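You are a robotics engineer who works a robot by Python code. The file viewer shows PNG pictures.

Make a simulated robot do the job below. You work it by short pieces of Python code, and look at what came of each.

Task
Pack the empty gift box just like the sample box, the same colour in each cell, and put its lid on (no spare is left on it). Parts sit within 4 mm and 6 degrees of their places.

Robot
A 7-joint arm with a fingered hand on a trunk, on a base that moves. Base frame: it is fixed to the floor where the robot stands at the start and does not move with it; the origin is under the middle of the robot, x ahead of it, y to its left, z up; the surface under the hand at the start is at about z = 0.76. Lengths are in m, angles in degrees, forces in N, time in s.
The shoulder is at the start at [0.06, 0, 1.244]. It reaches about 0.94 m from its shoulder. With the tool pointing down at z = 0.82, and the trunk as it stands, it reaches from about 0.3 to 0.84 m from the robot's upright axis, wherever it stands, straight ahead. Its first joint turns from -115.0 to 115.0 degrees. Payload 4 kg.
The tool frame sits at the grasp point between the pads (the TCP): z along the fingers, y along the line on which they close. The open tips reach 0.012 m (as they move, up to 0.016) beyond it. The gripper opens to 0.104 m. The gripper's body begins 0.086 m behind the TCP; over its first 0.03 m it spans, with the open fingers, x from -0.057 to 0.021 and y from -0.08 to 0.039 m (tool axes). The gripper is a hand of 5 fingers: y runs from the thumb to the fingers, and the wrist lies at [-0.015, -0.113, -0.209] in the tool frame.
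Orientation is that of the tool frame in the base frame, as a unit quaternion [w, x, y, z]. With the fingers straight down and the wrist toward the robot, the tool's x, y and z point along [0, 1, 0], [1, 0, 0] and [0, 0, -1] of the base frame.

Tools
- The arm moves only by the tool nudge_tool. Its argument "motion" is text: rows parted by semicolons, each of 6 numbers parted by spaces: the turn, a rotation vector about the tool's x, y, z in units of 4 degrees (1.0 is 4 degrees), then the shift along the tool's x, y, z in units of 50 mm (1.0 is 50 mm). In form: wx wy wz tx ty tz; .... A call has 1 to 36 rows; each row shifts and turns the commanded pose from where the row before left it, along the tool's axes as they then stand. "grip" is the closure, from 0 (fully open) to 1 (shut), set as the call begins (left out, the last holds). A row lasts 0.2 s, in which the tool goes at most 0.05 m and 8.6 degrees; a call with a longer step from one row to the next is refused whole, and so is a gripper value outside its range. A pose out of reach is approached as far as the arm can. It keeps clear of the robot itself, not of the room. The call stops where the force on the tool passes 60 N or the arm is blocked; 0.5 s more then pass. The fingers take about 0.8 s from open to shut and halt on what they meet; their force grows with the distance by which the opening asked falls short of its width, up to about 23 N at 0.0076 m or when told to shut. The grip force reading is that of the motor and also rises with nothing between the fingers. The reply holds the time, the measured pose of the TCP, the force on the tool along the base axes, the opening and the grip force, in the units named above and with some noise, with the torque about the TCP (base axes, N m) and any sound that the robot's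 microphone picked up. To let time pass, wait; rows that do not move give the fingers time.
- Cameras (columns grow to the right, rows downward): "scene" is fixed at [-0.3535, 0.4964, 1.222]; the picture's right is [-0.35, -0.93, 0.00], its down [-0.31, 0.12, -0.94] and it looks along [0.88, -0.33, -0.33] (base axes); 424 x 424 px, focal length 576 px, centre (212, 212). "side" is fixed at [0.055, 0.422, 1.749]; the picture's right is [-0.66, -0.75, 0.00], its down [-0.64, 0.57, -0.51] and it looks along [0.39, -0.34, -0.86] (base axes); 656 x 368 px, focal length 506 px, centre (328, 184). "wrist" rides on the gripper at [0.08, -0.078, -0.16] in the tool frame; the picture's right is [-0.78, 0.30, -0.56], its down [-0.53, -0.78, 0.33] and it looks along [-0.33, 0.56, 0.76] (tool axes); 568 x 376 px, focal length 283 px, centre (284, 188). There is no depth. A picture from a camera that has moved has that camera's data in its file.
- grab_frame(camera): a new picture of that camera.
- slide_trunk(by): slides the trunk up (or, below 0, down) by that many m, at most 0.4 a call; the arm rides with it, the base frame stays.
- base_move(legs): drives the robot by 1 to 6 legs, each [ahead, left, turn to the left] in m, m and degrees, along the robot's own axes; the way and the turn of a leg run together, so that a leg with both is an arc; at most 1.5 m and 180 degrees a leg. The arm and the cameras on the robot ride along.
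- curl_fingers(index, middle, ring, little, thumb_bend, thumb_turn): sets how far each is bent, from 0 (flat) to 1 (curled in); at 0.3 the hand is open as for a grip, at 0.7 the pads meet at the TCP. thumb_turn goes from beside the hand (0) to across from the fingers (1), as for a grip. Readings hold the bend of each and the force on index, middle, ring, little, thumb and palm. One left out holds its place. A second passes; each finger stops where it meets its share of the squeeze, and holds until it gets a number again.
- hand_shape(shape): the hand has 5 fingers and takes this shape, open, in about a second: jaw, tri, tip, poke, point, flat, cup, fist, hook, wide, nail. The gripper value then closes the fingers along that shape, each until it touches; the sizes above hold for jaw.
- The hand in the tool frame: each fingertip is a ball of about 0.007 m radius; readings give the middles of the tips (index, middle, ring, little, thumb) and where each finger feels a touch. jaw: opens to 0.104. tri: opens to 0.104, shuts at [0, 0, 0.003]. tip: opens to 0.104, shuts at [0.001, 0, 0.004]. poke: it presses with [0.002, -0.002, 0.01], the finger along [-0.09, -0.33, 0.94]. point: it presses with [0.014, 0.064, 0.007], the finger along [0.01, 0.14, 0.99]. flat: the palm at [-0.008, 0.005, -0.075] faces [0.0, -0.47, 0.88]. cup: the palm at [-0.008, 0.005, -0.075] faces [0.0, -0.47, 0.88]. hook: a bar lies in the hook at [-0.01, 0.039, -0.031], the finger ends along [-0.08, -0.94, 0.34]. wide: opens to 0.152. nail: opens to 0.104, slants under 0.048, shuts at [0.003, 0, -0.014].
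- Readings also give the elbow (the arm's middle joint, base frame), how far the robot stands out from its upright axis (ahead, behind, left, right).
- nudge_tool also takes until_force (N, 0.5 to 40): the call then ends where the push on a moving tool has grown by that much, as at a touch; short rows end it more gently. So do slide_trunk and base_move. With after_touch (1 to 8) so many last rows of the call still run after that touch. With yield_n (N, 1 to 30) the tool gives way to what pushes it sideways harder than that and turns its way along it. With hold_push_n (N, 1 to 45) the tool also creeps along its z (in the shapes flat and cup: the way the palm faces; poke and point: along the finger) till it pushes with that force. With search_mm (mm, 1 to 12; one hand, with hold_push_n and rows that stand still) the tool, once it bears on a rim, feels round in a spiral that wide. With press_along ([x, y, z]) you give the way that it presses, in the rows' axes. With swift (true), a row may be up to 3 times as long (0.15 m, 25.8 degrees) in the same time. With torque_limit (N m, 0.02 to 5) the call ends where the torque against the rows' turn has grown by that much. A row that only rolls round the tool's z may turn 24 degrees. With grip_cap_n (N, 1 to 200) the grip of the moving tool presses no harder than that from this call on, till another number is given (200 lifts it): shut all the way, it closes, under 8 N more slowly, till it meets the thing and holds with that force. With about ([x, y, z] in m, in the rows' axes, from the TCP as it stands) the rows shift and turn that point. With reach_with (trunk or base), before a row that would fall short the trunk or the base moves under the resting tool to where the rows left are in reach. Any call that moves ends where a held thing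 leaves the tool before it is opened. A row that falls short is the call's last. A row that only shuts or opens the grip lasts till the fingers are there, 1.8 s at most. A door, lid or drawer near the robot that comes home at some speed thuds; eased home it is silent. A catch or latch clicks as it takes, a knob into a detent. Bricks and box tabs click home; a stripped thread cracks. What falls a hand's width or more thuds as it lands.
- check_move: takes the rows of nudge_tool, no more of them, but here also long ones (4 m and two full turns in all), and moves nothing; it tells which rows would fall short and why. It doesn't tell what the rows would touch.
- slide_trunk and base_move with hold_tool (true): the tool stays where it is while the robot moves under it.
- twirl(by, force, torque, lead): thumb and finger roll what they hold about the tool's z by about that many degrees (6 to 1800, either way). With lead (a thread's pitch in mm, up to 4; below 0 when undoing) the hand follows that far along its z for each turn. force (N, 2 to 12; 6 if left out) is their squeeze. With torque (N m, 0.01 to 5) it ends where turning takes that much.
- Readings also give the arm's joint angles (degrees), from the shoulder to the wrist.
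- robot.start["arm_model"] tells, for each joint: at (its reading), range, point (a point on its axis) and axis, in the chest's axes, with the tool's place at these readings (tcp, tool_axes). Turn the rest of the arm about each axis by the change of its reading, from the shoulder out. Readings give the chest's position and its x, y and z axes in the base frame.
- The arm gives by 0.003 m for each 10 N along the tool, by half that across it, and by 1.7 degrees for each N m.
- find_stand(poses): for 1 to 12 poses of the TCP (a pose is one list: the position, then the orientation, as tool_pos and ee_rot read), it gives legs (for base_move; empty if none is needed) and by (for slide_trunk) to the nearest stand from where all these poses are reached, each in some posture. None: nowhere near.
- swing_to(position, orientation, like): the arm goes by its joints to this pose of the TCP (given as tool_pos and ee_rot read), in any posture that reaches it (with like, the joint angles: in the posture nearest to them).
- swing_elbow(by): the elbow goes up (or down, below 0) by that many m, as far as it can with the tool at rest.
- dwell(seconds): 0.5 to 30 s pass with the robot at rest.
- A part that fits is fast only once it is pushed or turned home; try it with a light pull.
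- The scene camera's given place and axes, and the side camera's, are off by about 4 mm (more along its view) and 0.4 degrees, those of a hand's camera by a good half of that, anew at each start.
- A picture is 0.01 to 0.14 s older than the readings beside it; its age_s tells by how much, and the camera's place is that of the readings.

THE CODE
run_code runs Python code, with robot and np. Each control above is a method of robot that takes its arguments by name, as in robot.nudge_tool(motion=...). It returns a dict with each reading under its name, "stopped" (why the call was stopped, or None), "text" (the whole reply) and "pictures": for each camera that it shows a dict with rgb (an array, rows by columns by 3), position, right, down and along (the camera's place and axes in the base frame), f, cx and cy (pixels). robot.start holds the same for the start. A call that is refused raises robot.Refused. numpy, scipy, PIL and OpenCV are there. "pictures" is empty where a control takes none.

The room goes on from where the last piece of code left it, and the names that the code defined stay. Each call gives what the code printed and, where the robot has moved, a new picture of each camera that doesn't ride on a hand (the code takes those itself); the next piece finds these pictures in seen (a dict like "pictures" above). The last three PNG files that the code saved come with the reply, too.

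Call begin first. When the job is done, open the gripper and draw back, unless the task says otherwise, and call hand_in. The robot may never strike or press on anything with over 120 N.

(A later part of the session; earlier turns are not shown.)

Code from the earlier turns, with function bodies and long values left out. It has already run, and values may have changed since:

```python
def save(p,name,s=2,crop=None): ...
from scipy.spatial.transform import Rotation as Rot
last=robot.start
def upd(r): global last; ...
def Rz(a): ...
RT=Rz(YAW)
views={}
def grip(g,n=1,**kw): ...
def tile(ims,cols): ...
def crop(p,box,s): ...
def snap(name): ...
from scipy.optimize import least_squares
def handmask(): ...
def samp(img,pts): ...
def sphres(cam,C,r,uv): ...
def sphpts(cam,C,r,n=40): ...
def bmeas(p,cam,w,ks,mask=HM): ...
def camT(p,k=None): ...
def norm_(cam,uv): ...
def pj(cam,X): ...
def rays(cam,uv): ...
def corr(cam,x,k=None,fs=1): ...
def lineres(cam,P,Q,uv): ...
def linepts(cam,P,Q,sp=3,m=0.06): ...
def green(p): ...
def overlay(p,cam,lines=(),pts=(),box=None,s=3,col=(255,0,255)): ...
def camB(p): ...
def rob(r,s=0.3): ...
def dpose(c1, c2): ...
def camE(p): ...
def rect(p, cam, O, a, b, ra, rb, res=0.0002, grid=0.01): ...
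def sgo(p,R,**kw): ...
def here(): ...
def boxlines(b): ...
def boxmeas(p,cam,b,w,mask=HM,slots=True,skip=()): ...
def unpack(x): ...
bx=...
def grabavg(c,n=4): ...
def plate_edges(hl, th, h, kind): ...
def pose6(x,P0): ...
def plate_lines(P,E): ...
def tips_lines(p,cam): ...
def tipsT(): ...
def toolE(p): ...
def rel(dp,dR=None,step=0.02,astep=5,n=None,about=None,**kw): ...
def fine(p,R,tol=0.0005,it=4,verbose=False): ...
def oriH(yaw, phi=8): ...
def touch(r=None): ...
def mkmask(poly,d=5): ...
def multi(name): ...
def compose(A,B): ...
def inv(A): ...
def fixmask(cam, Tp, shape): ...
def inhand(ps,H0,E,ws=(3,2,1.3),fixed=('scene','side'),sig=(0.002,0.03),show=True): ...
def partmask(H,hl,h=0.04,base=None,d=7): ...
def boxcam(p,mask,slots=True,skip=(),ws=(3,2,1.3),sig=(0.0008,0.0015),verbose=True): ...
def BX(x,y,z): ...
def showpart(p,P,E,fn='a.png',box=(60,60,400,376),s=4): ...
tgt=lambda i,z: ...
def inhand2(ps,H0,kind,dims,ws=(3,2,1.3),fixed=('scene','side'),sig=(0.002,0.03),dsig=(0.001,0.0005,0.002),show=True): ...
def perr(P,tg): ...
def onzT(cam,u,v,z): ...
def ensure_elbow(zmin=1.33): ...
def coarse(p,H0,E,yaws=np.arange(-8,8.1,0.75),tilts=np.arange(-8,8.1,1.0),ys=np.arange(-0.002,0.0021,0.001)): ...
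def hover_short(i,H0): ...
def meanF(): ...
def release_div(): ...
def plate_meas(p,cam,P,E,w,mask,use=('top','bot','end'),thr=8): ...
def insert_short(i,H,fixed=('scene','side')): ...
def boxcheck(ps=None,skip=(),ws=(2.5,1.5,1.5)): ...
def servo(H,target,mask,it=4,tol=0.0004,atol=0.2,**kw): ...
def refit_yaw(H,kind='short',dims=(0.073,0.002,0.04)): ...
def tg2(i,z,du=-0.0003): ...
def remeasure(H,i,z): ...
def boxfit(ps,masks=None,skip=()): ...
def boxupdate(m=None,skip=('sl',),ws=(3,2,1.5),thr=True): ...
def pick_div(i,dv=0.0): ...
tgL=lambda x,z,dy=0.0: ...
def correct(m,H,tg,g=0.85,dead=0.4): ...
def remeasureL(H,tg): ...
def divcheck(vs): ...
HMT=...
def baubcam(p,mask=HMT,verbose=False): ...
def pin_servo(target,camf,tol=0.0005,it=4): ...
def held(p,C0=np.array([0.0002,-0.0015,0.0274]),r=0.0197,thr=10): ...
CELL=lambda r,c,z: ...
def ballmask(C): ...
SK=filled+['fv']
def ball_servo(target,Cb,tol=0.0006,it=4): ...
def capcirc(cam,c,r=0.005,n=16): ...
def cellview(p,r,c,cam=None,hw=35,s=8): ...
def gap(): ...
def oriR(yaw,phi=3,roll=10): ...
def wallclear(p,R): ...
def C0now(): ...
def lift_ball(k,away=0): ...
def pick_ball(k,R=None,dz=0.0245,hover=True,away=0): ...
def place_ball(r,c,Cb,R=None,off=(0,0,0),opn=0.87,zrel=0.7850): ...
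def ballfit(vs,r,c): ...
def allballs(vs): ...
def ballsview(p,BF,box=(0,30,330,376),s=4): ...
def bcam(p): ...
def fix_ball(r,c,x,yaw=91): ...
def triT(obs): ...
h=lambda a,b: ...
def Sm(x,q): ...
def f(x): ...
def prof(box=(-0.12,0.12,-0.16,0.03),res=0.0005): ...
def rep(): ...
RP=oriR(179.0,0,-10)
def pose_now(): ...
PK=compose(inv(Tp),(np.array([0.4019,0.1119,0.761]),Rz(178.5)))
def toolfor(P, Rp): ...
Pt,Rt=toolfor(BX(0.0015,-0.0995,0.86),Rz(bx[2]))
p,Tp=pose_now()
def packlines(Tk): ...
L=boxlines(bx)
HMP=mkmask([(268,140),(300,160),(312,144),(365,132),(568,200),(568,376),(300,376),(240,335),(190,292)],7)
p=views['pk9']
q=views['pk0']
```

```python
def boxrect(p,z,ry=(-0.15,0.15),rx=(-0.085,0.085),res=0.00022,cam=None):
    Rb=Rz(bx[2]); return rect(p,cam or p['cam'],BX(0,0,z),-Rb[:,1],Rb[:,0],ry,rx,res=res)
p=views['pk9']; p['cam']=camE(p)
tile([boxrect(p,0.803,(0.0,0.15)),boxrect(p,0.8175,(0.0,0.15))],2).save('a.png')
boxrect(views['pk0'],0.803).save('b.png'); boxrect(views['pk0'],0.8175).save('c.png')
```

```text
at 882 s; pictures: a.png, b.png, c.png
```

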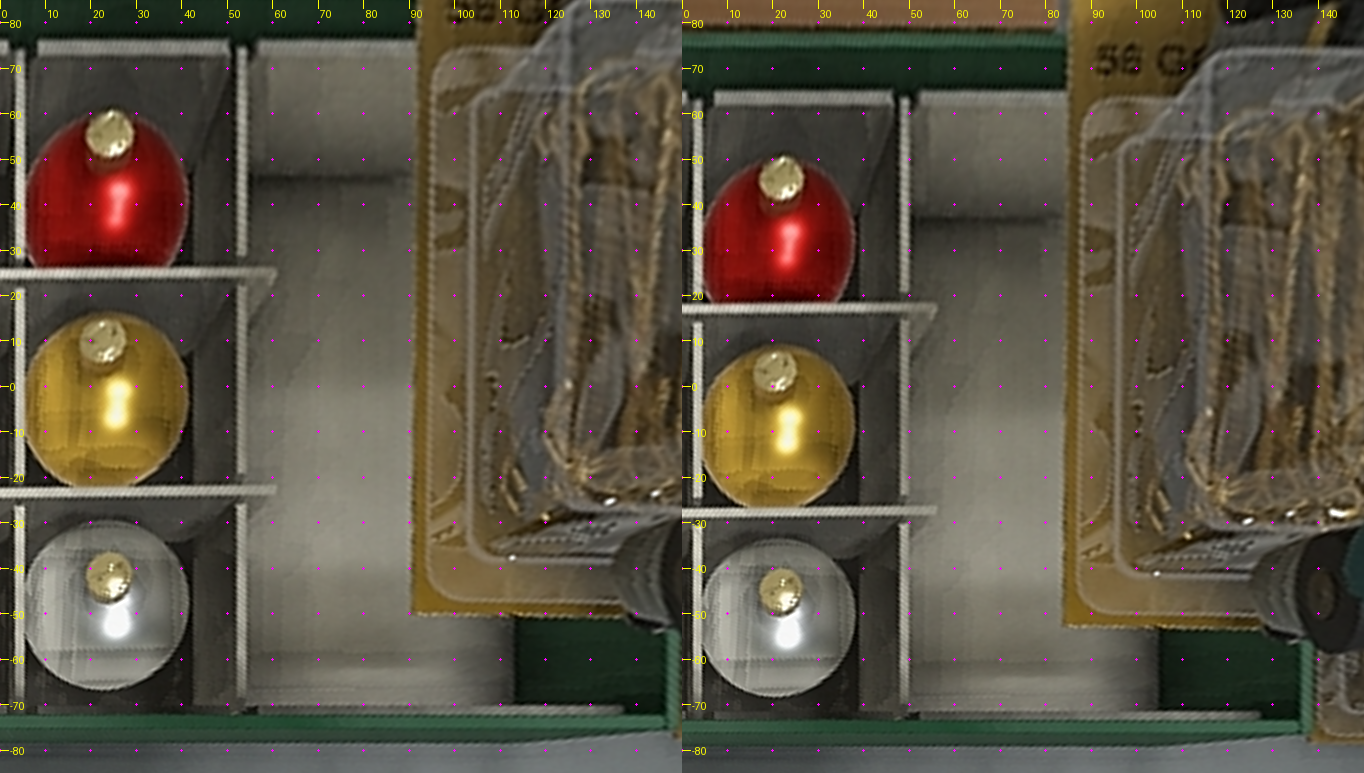

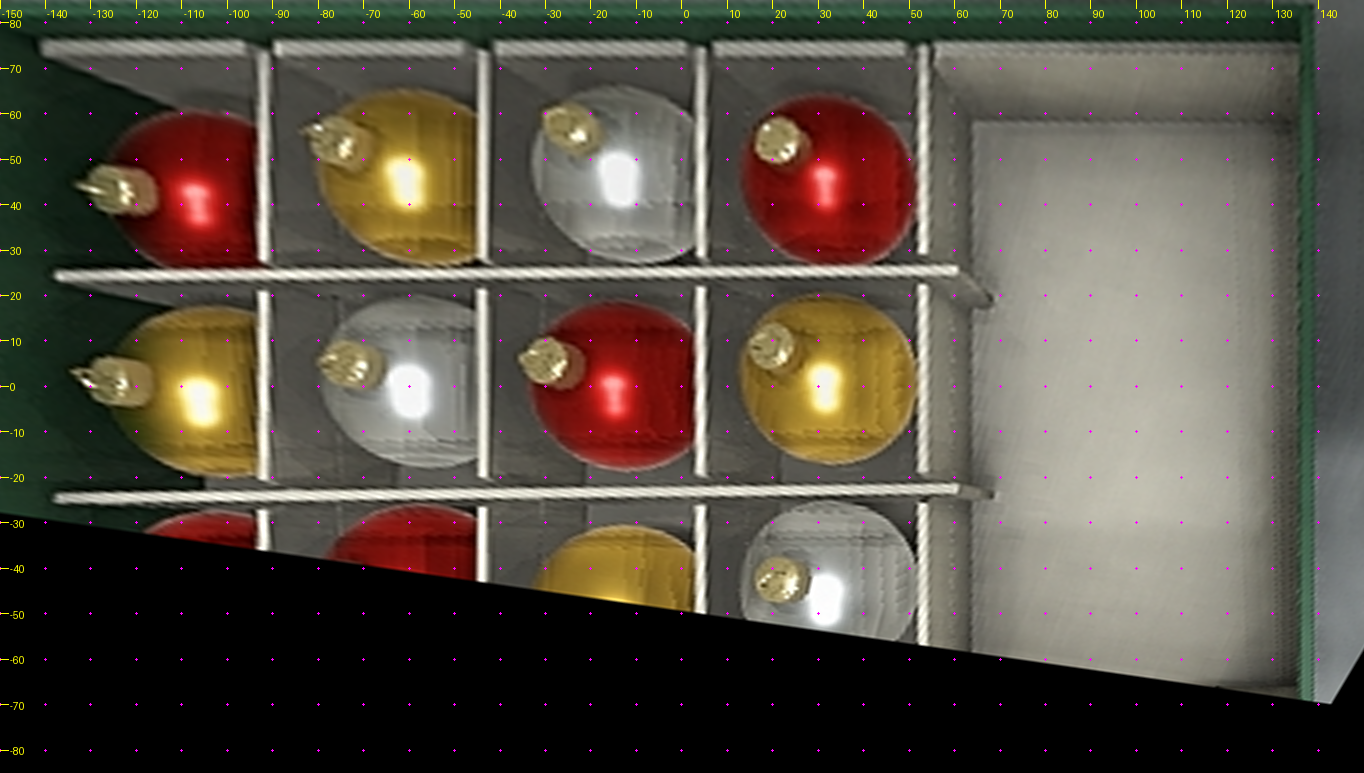

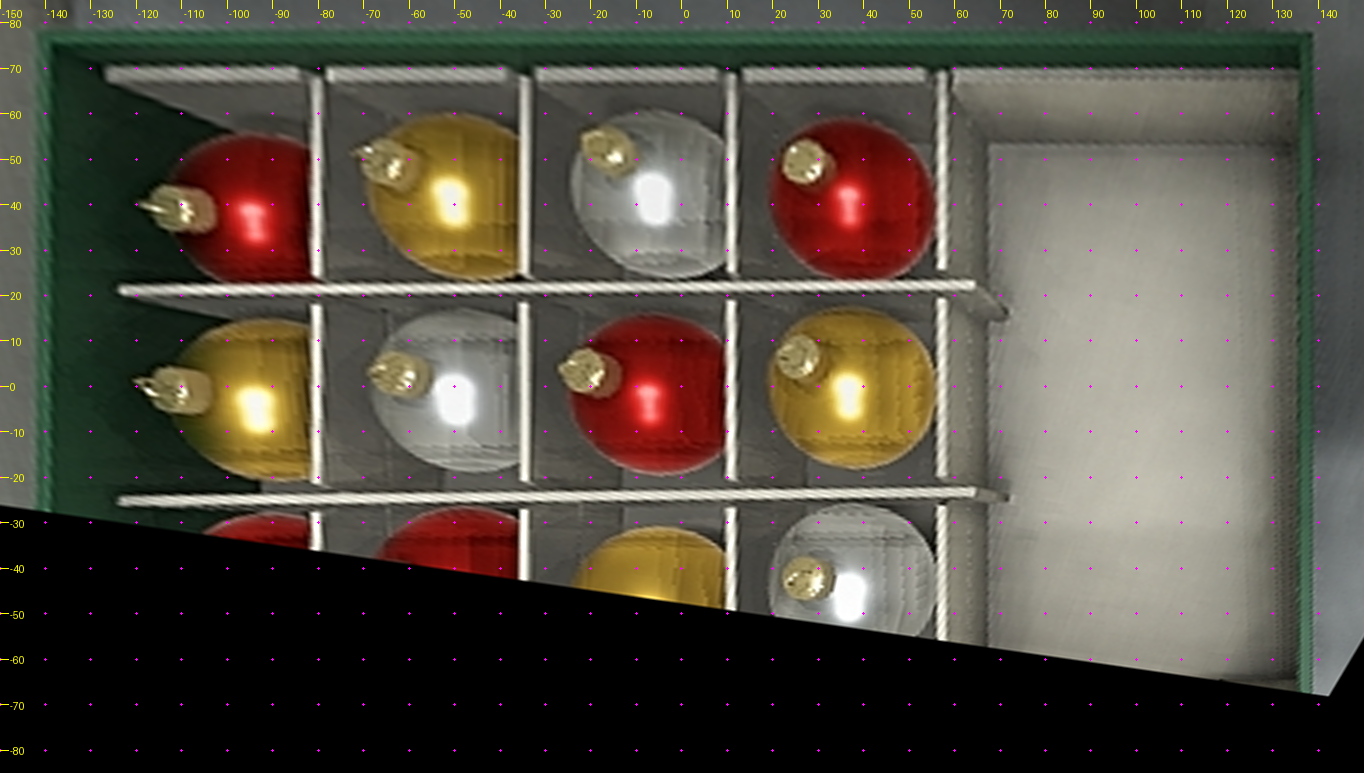

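```python
bx[0]+=0.001; bx[1]+=0.0013
def ridge(p,pts,nr,w,mask):
    green(p); img=p['col'].min(-1); s=np.arange(-w-4,w+4.01,0.25)
    v=samp(img,pts[:,None,:]+s[None,:,None]*nr[:,None,:]); inner=np.abs(s)<=w
    k=np.argmax(np.where(inner,v,0),1); vm=v[np.arange(len(v)),k]; out=[];ok=[]
    for i in range(len(v)):
        a=b=k[i]; lo=max(v[i,:k[i]+1].min(),v[i,k[i]:].min()); th=(vm[i]+lo)/2
        while a>0 and v[i,a-1]>th: a-=1
        while b<len(s)-1 and v[i,b+1]>th: b+=1
        out.append((s[a]+s[b])/2); ok.append(vm[i]-lo>35 and vm[i]>130 and (s[b]-s[a])<6)
    o=pts+np.array(out)[:,None]*nr; ok=np.array(ok)&(o[:,0]>5)&(o[:,0]<563)&(o[:,1]>5)&(o[:,1]<371)
    ok&=~mask[np.clip(o[:,1].astype(int),0,375),np.clip(o[:,0].astype(int),0,567)]
    return o,ok
def gridlines():
    G=[]
    for y in (0.0905,0.0423,-0.0057,-0.0544):
        for a,b in ((-0.066,-0.029),(-0.019,0.019),(0.029,0.068)): G.append((BX(a,y,0.8033),BX(b,y,0.8033)))
    for x in (0.024,-0.024): G.append((BX(x,0.13,0.8033),BX(x,-0.058,0.8033)))
    return G
def gridcam(p,mask,ws=(4,2.5),sig=(0.0012,0.0025),verbose=True):
    c0=camE(p); d=np.zeros(6); L=boxlines(bx); G=gridlines()
    for w in ws:
        cam=corr(c0,d); M=[(L[k][0],L[k][1],uv) for k,uv in boxmeas(p,cam,bx,w,mask,False,SK)]
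        for P,Q in G:
            pts,nr=linepts(cam,P,Q,4)
            if len(pts)==0: continue
            o,ok=ridge(p,pts,nr,w,mask)
            if ok.sum()>3: M.append((P,Q,o[ok]))
        def f(x):
            cam=corr(c0,x)
            return np.concatenate([rob(lineres(cam,P,Q,uv))/1.5 for P,Q,uv in M]+[x[:3]/sig[0],x[3:]/sig[1]])
        s=least_squares(f,d,x_scale='jac'); d=s.x
    p['cam']=corr(c0,d); p['gm']=M
    if verbose: print('  gridcam',(c0[1]@d[:3]*1000).round(2),np.degrees(c0[1]@d[3:]).round(2),'res %.2f'%(1.5*np.median(np.abs(s.fun))),len(s.fun))
    return p['cam']
def packerr(target):
    p=snap('t'); gridcam(p,HMP); Tk=compose(toolE(p),PK); Rb=Rz(bx[2])
    e=Rb.T@(Tk[0]-BX(*target)); a=Rot.from_matrix(Rb.T@Tk[1]).as_rotvec()
    print('pack err mm',(e*1000).round(2),'deg',np.degrees(a).round(2),'F',meanF(),last['finger forces']); return p,Rb@e,Rb@a
def packmove(e,a,dz=0,k=0.8,**kw):
    dR=Rot.from_rotvec(-a*k).as_matrix() if np.degrees(np.abs(a).max())>0.4 else None
    return rel(-e*k+[0,0,dz],dR,**kw)
p,e,a=packerr((0.0015,-0.0995,0.86))
packmove(e,a,-0.033,step=0.008,until_force=2)
p,e,a=packerr((0.0015,-0.0995,0.825))
overlay(p,p['cam'],packlines(compose(toolE(p),PK))+gridlines(),pts=np.concatenate([m[2] for m in p['gm']]),box=(0,0,420,376),s=3).save('a.png')
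```

```text
gridcam [ 0.64 -0.04  0.24] [ 0.06  0.04 -0.02] res 0.18 411
pack err mm [-1.63 -1.74  0.71] deg [-0.13  0.23 -0.1 ] F [-0.18, 0.14, -0.02] [2.4, 3.6, 0.0, 0.0, 6.1, 0.0]
  gridcam [ 0.35 -0.78  0.19] [ 0.04  0.03 -0.1 ] res 0.24 398
pack err mm [-0.81 -0.92  2.4 ] deg [-0.14  0.25 -0.16] F [0.06, 0.13, -0.53] [2.3, 3.7, 0.0, 0.1, 6.1, 0.0]
at 885 s; pictures: scene, side, a.png
```

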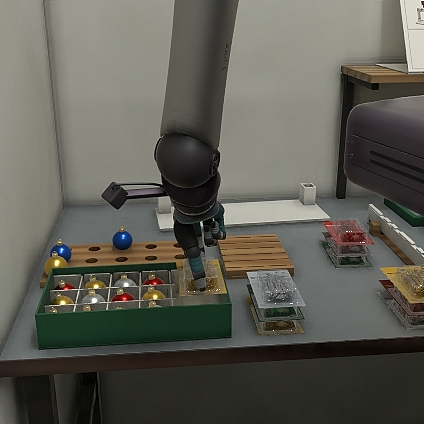

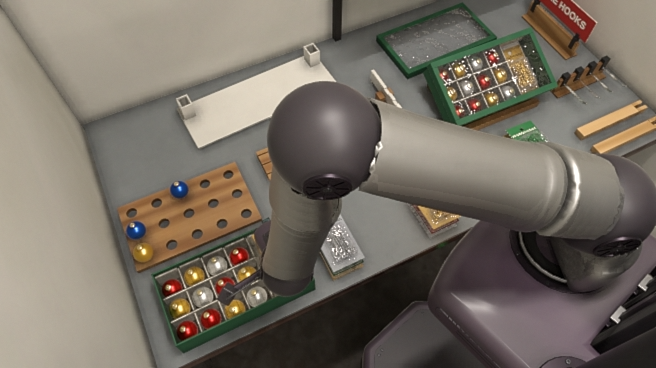

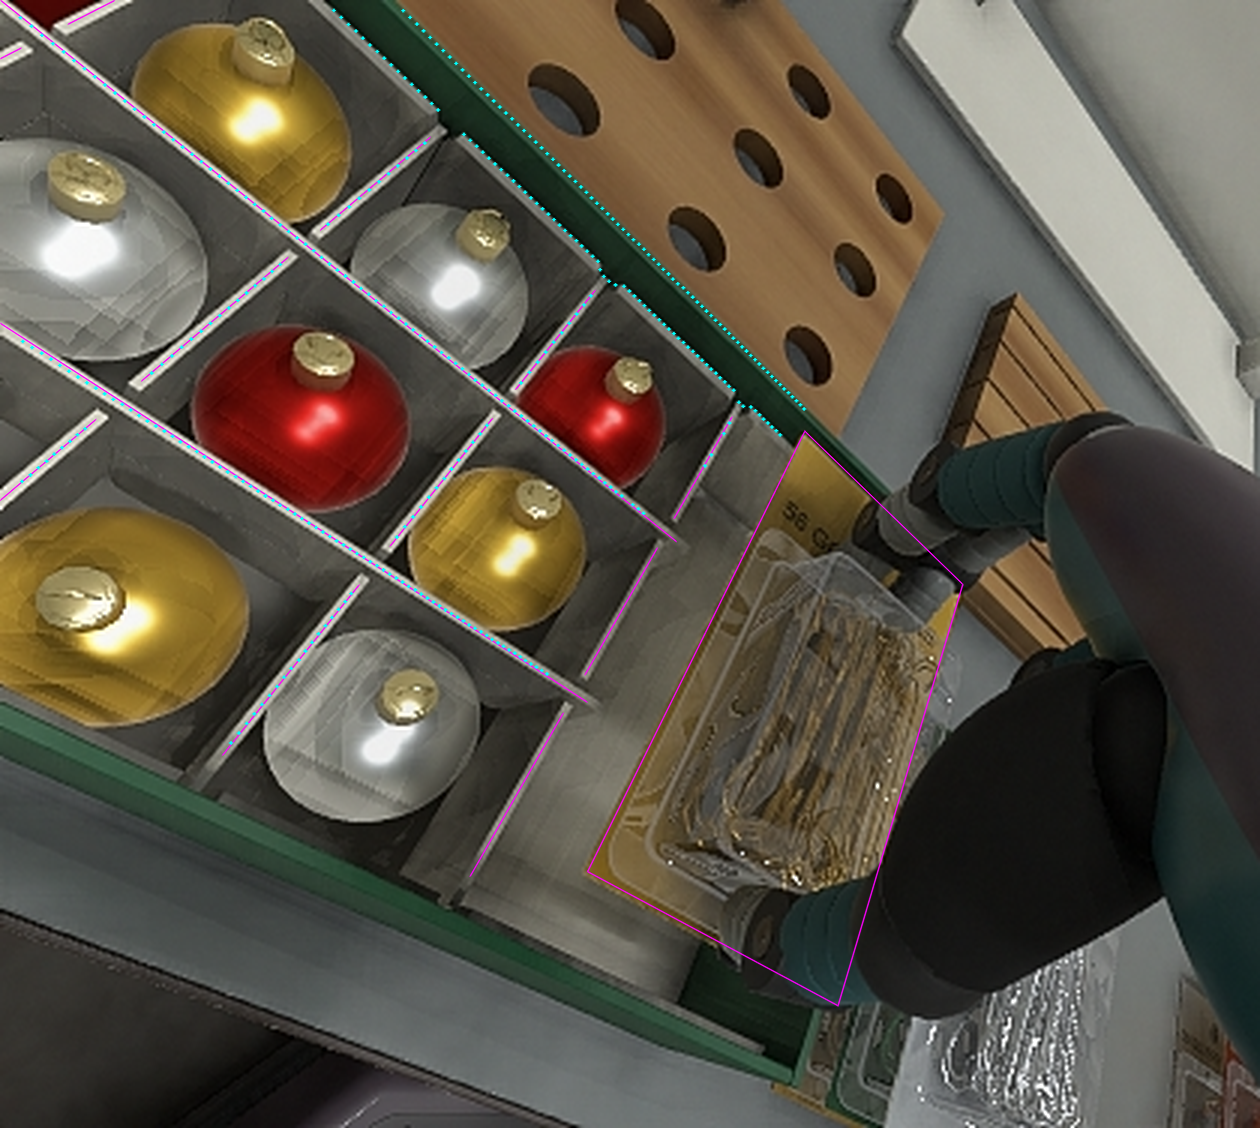

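```python
packmove(e,a,-0.004,k=0.9,step=0.003,until_force=1.5)
p,e,a=packerr((0.0015,-0.0992,0.821))
assert abs(e[1])<0.0013
packmove(e,a,-0.013,step=0.003,until_force=1.2); p,e,a=packerr((0.0015,-0.0995,0.808))
assert abs(e[1])<0.0013 and abs(e[2])<0.003
packmove(e,a,-0.018,step=0.003,until_force=1.2); p,e,a=packerr((0.0015,-0.0995,0.790)); print(touch())
overlay(p,p['cam'],packlines(compose(toolE(p),PK))+gridlines(),box=(0,0,420,376),s=3).save('a.png')
crop(grabavg('scene',3),(140,190,280,350),6).save('b.png')
```

```text
gridcam [0.69 0.36 0.44] [ 0.06  0.   -0.06] res 0.27 394
pack err mm [-0.32 -0.07  0.06] deg [-0.15  0.26 -0.15] F [0.15, -0.03, -0.34] [2.2, 3.4, 0.0, 0.0, 5.6, 0.1]
  gridcam [0.44 0.75 0.02] [ 0.11  0.04 -0.07] res 0.24 420
pack err mm [ 0.3   0.05 -0.13] deg [-0.11  0.25 -0.14] F [0.11, 0.15, -0.2] [2.3, 3.1, 0.0, 0.0, 5.3, 0.1]
  gridcam [ 1.05 -0.39  0.02] [ 0.1   0.07 -0.07] res 0.25 414
pack err mm [-0.18 -0.18  0.24] deg [-0.11  0.27 -0.18] F [-0.14, 0.45, -0.33] [2.2, 3.3, 0.1, 0.0, 5.5, 0.0]
['touch: [[0.0096, 0.0386, 0.0042], [-0.0082, 0.0378, 0.004], -, -, [0.002, -0.0355, 0.0026]]']
at 891 s; pictures: scene, side, a.png, b.png
```

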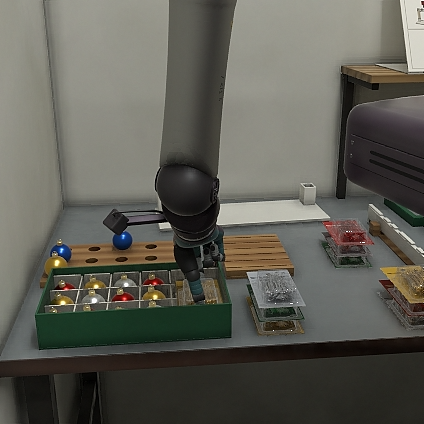

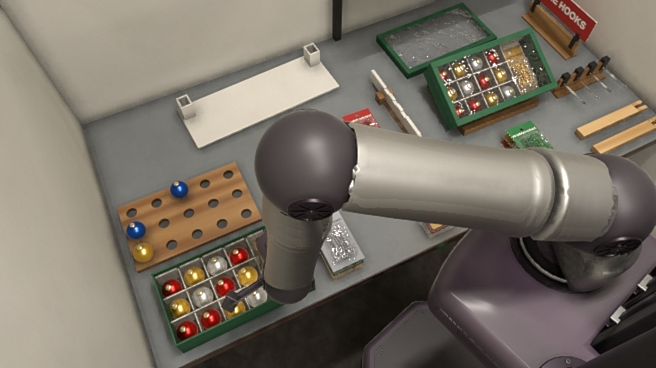

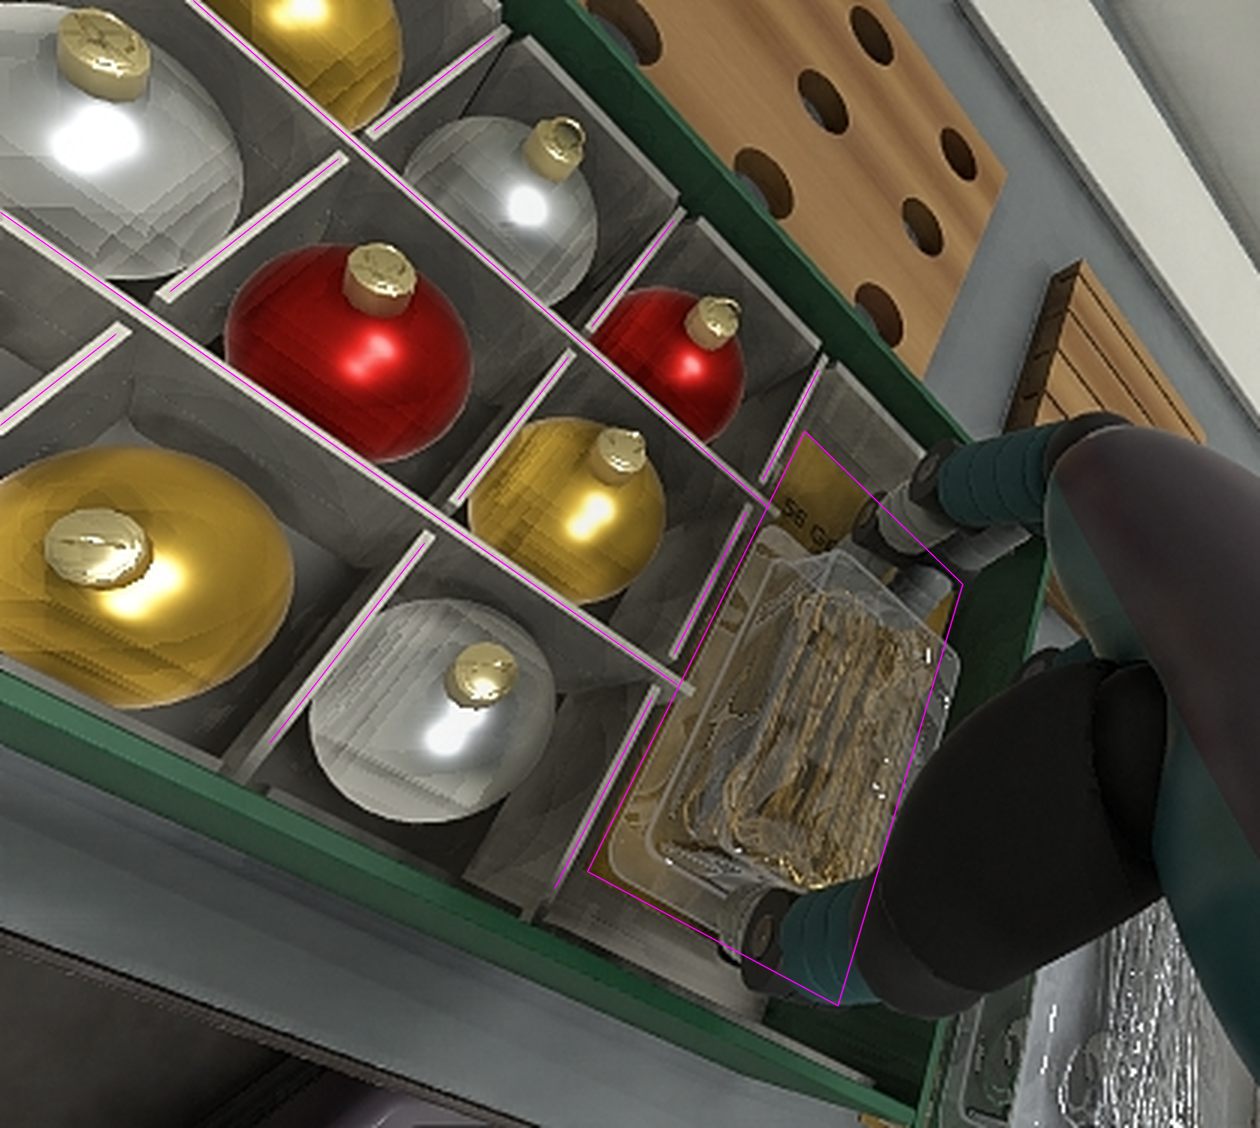

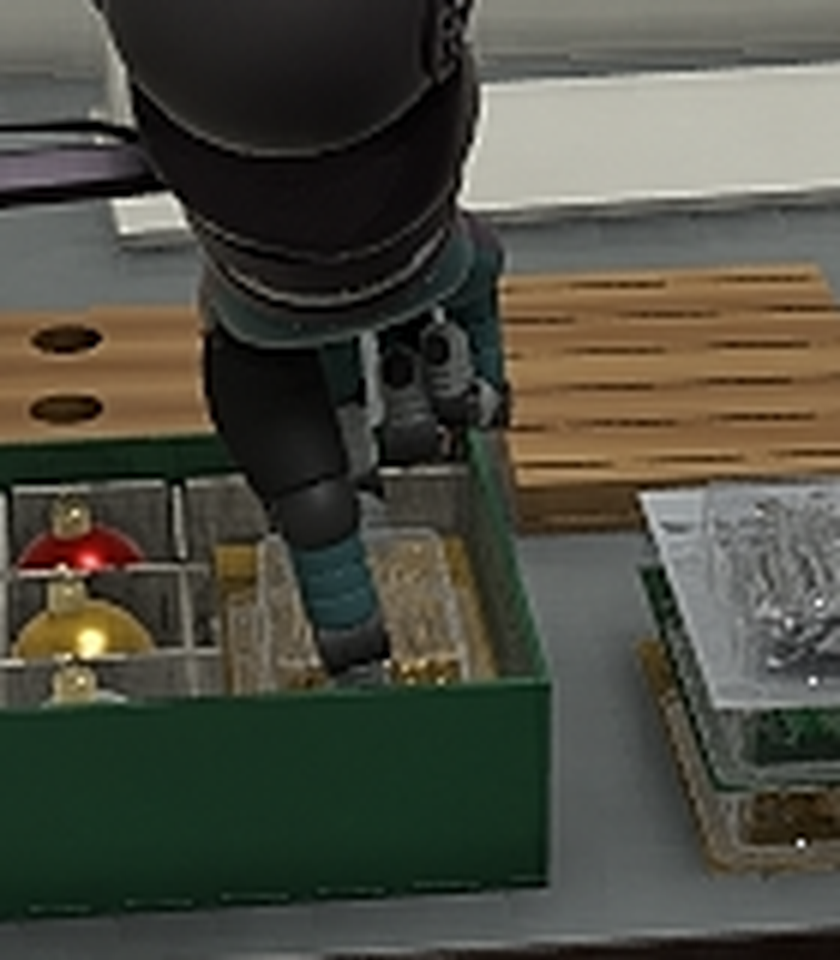

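```python
p,e,a=packerr((0.0005,-0.0995,0.790))
packmove(e,a,-0.019,step=0.003,until_force=1.2); p,e,a=packerr((0.0005,-0.0995,0.771)); print(touch())
assert abs(e[1])<0.0015 and abs(e[2])<0.003
packmove(e,a,-0.0062,step=0.001,until_force=1.0); p,e,a=packerr((0.0005,-0.0995,0.7643)); print(touch())
overlay(p,p['cam'],packlines(compose(toolE(p),PK))+gridlines(),box=(0,0,420,376),s=3).save('a.png')
```

```text
gridcam [ 1.08 -0.37 -0.03] [ 0.1   0.07 -0.07] res 0.25 419
pack err mm [ 0.85 -0.14  0.28] deg [-0.1   0.27 -0.19] F [0.01, 0.07, -0.22] [2.2, 3.2, 0.0, 0.0, 5.5, 0.0]
  gridcam [0.86 0.84 1.07] [ 0.14  0.04 -0.06] res 0.23 395
pack err mm [ 1.13 -0.33  0.37] deg [-0.06  0.26 -0.16] F [0.04, 0.26, -0.22] [2.1, 3.3, 0.1, 0.0, 5.5, 0.0]
['touch: [[0.0087, 0.0377, 0.0046], [-0.0081, 0.0381, 0.0042], -, -, [0.0006, -0.0358, 0.0031]]']
  gridcam [ 1.48 -0.02  0.7 ] [ 0.13  0.06 -0.08] res 0.24 379
pack err mm [-0.02  0.52  0.31] deg [-0.06  0.16 -0.17] F [-0.05, 0.06, 0.24] [2.3, 4.0, 0.0, 0.1, 6.1, 0.1]
['touch: [[0.0083, 0.0375, 0.0039], [-0.0089, 0.0368, 0.0026], -, -, [0.0007, -0.0363, 0.0029]]']
at 896 s; pictures: scene, side, a.png
```

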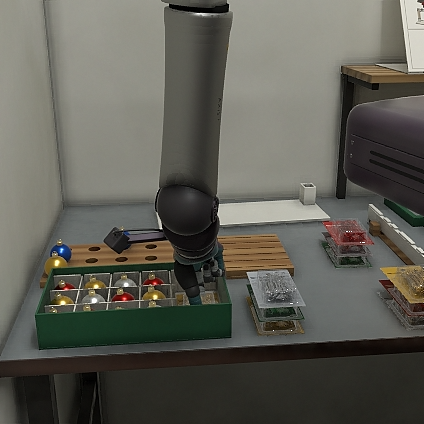

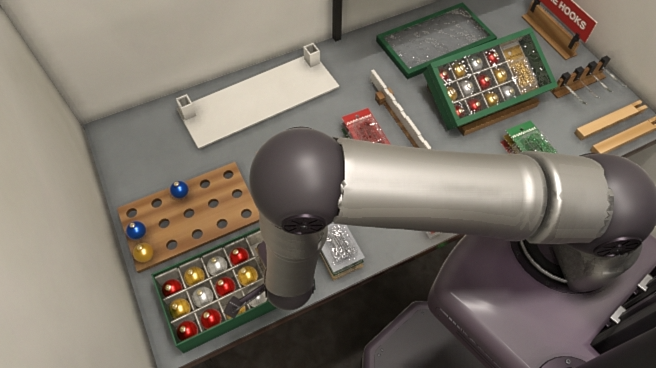

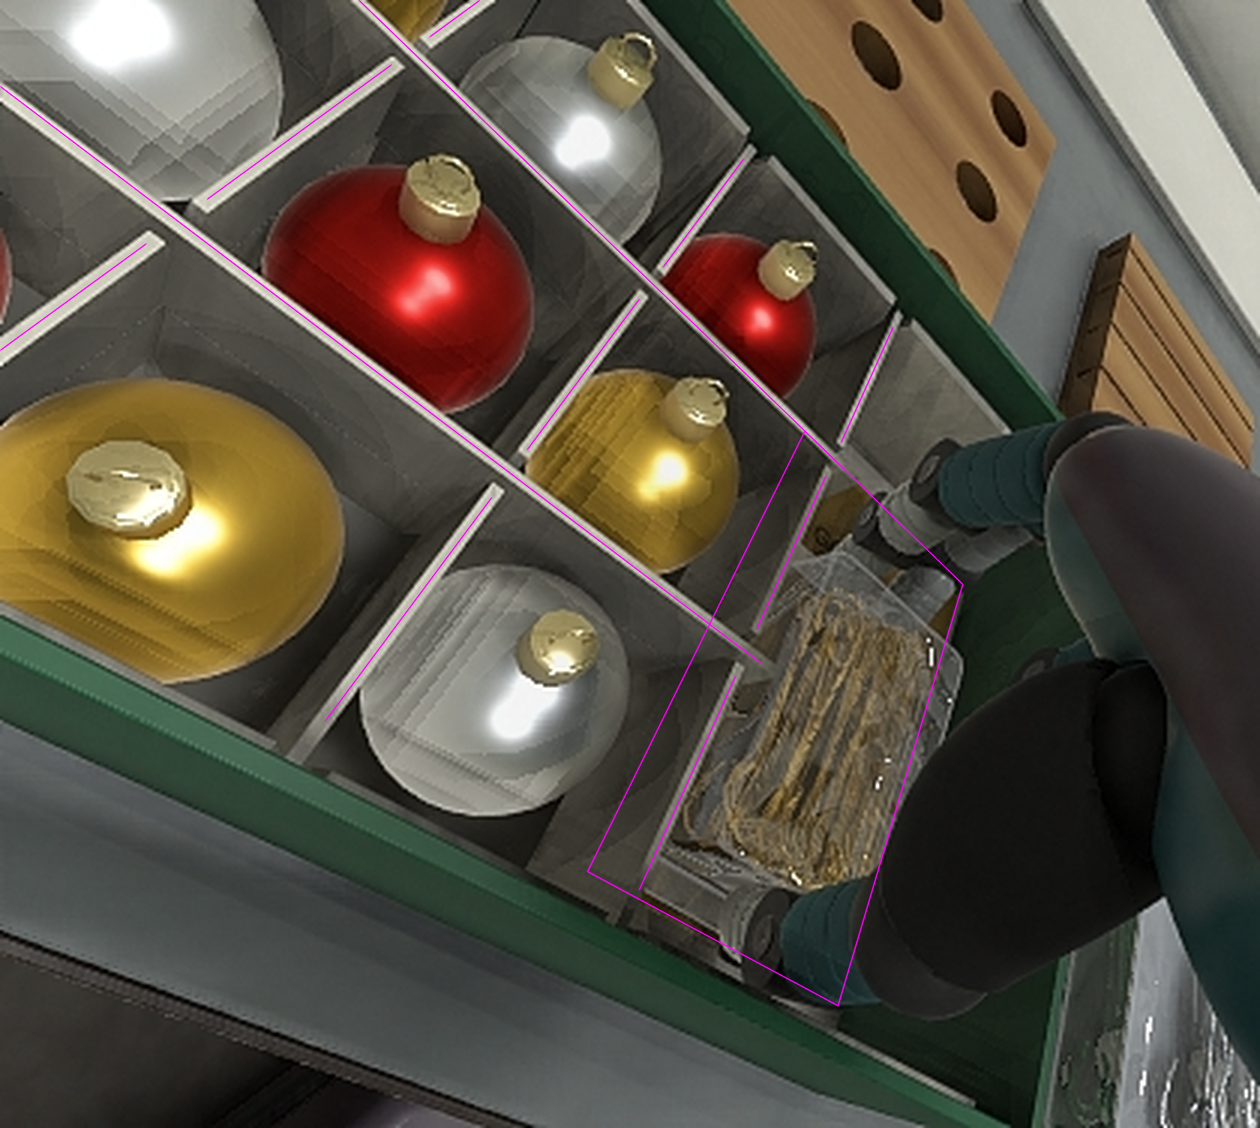

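```python
grip(0.275,5); rep(); print(last['finger forces'],touch(),meanF())
if max(last['finger forces'])>0.5: grip(0.24,4); rep(); print(last['finger forces'],touch(),meanF())
assert max(last['finger forces'])<0.5
rel([0,0,0.02],step=0.003); print(last['finger forces'],touch())
rel([0,0,0.07],step=0.015)
sgo((0.40,0.30,0.90),oriH(45,3)); print(last['joint angles'],last['elbow'])
p=snap('c1'); HMR=mkmask([(275,170),(312,144),(365,132),(568,200),(568,376),(300,376),(232,335),(232,295),(290,270),(300,215),(275,200)],7); gridcam(p,HMR)
save(p,'a.png',2); boxrect(p,0.7643,(0.04,0.15)).save('b.png')
```

```text
tri [0.41, 0.41, 1.0, 1.0, 0.42, 0.98] [[0.0078, 0.0436, 0.0041], [-0.0098, 0.0454, 0.0044], [-0.0251, -0.003, -0.0669], [-0.0371, -0.0048, -0.0709], [0.0017, -0.0449, 0.0027]] 0.0736
[0.0, 0.0, 0.1, 0.0, 0.4, 0.0] ['touch: [-, -, -, -, [0.001, -0.0593, -0.0195]]'] [0.3, 0.0, -0.39]
[0.0, 0.0, 0.0, 0.1, 0.0, 0.0] []
[-13.1, 53.5, 6.4, 120.0, -7.9, -32.5, -6.4] [0.3337, 0.0619, 1.448]
  gridcam [ 1.21  0.41 -0.7 ] [ 0.02 -0.02  0.1 ] res 0.21 455
at 904 s; pictures: scene, side, a.png, b.png
```

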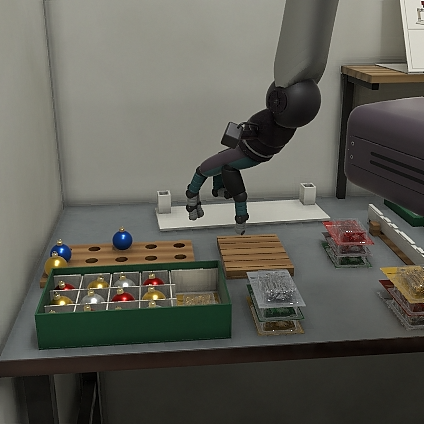

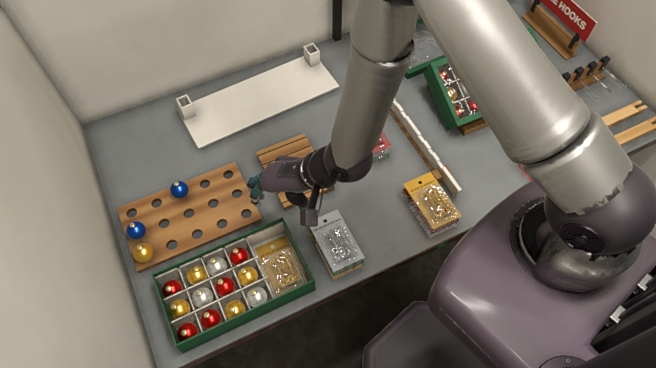

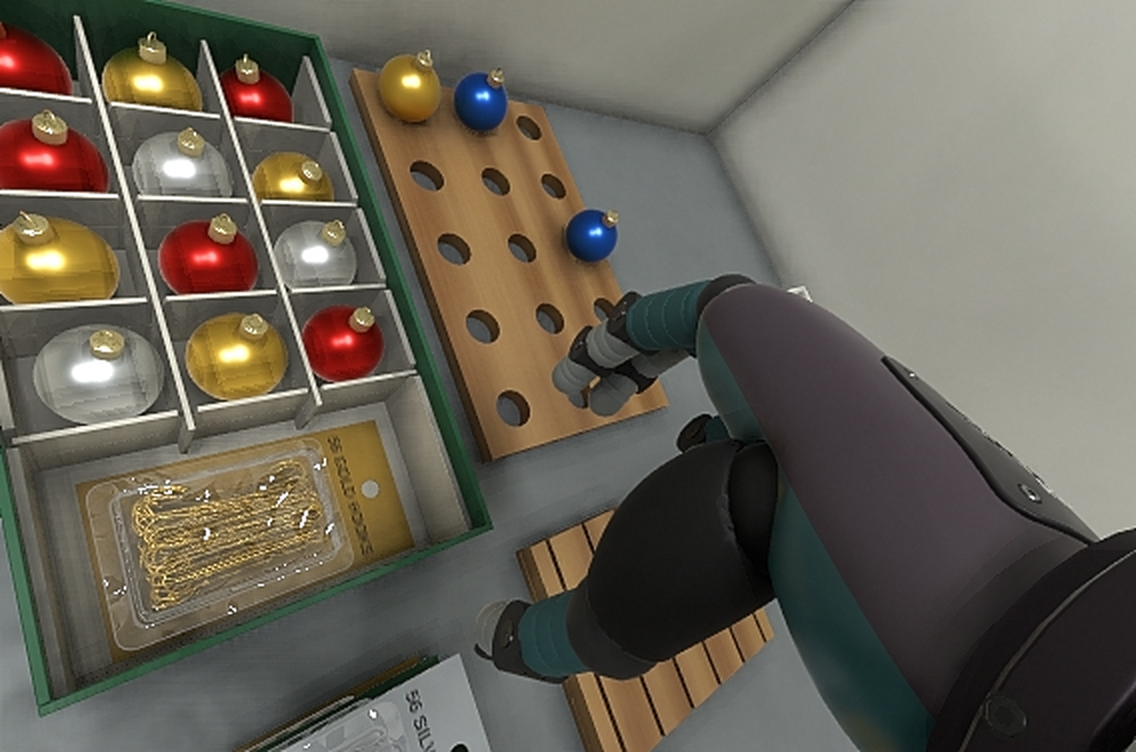

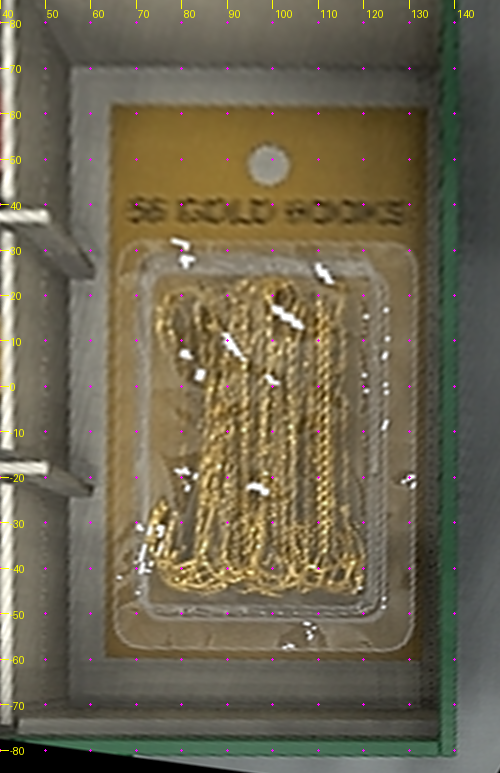

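```python
upd(robot.hand_shape(shape='tip')); grip(0.87,3,grip_cap_n=4)
def survey(poses=(((0.42,0.36,0.875),45),((0.42,0.43,0.875),45),((0.42,0.50,0.875),45),((0.38,0.50,0.875),50),((0.37,0.40,0.875),45))):
    vs=[]
    for pp,yaw in poses:
        sgo(pp,oriH(yaw,3)); p=snap('t'); gridcam(p,HMT); vs.append(p)
    return vs
vs=survey(); BF=allballs(vs)
ballsview(vs[1],BF,s=3.5).save('a.png'); ballsview(vs[3],BF,s=3.5).save('b.png')
print(boxfit(vs,[HMT]*len(vs),skip=SK))
```

```text
gridcam [1.25 1.09 0.  ] [-0.   -0.05  0.05] res 0.21 563
  gridcam [ 1.33  0.88 -0.59] [ 0.02 -0.01  0.07] res 0.23 539
  gridcam [ 1.89  0.94 -1.6 ] [-0.   -0.06  0.01] res 0.24 398
  gridcam [ 2.29  1.07 -0.21] [ 0.09 -0.05  0.01] res 0.24 348
  gridcam [ 1.08  0.37 -0.09] [0.01 0.01 0.02] res 0.18 435
0 0 off mm [-3.3  2.7 -0.8] lean deg [ 5.8 -5. ] 7.6
0 1 off mm [ 2.1 -2.1 -0.9] lean deg [-3.1  5.8] 6.6
0 2 off mm [ 0.1  1.2 -0.1] lean deg [-0.2 -4.2] 4.2
0 3 off mm [2.3 2.6 0. ] lean deg [-4.5 -9.3] 10.3
1 0 off mm [0.4 2.6 1.2] lean deg [-3.7 -8.3] 9.0
1 1 off mm [1.9 1.8 0.3] lean deg [-6.2 -6. ] 8.6
1 2 off mm [1.1 1.9 0.2] lean deg [0. 0.] 0.0
1 3 off mm [2.1 1.8 0.2] lean deg [-3.6 -4.1] 5.4
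2 0 off mm [-0.9  1.1 -0. ] lean deg [0. 0.] 0.0
2 1 off mm [ 2.   1.9 -0.3] lean deg [-0.6 -1.6] 1.7
2 2 off mm [-0.2  1.1  0.2] lean deg [ 3.3 -1.5] 3.6
2 3 off mm [ 0.9  0.2 -0.2] lean deg [-1.8 -2.6] 3.2
boxfit [0.3392 0.4333 0.8294] shift [-1.33 -0.75 -0.22]
[0.3392 0.4333 0.8294]
at 916 s; pictures: scene, side, a.png, b.png
```

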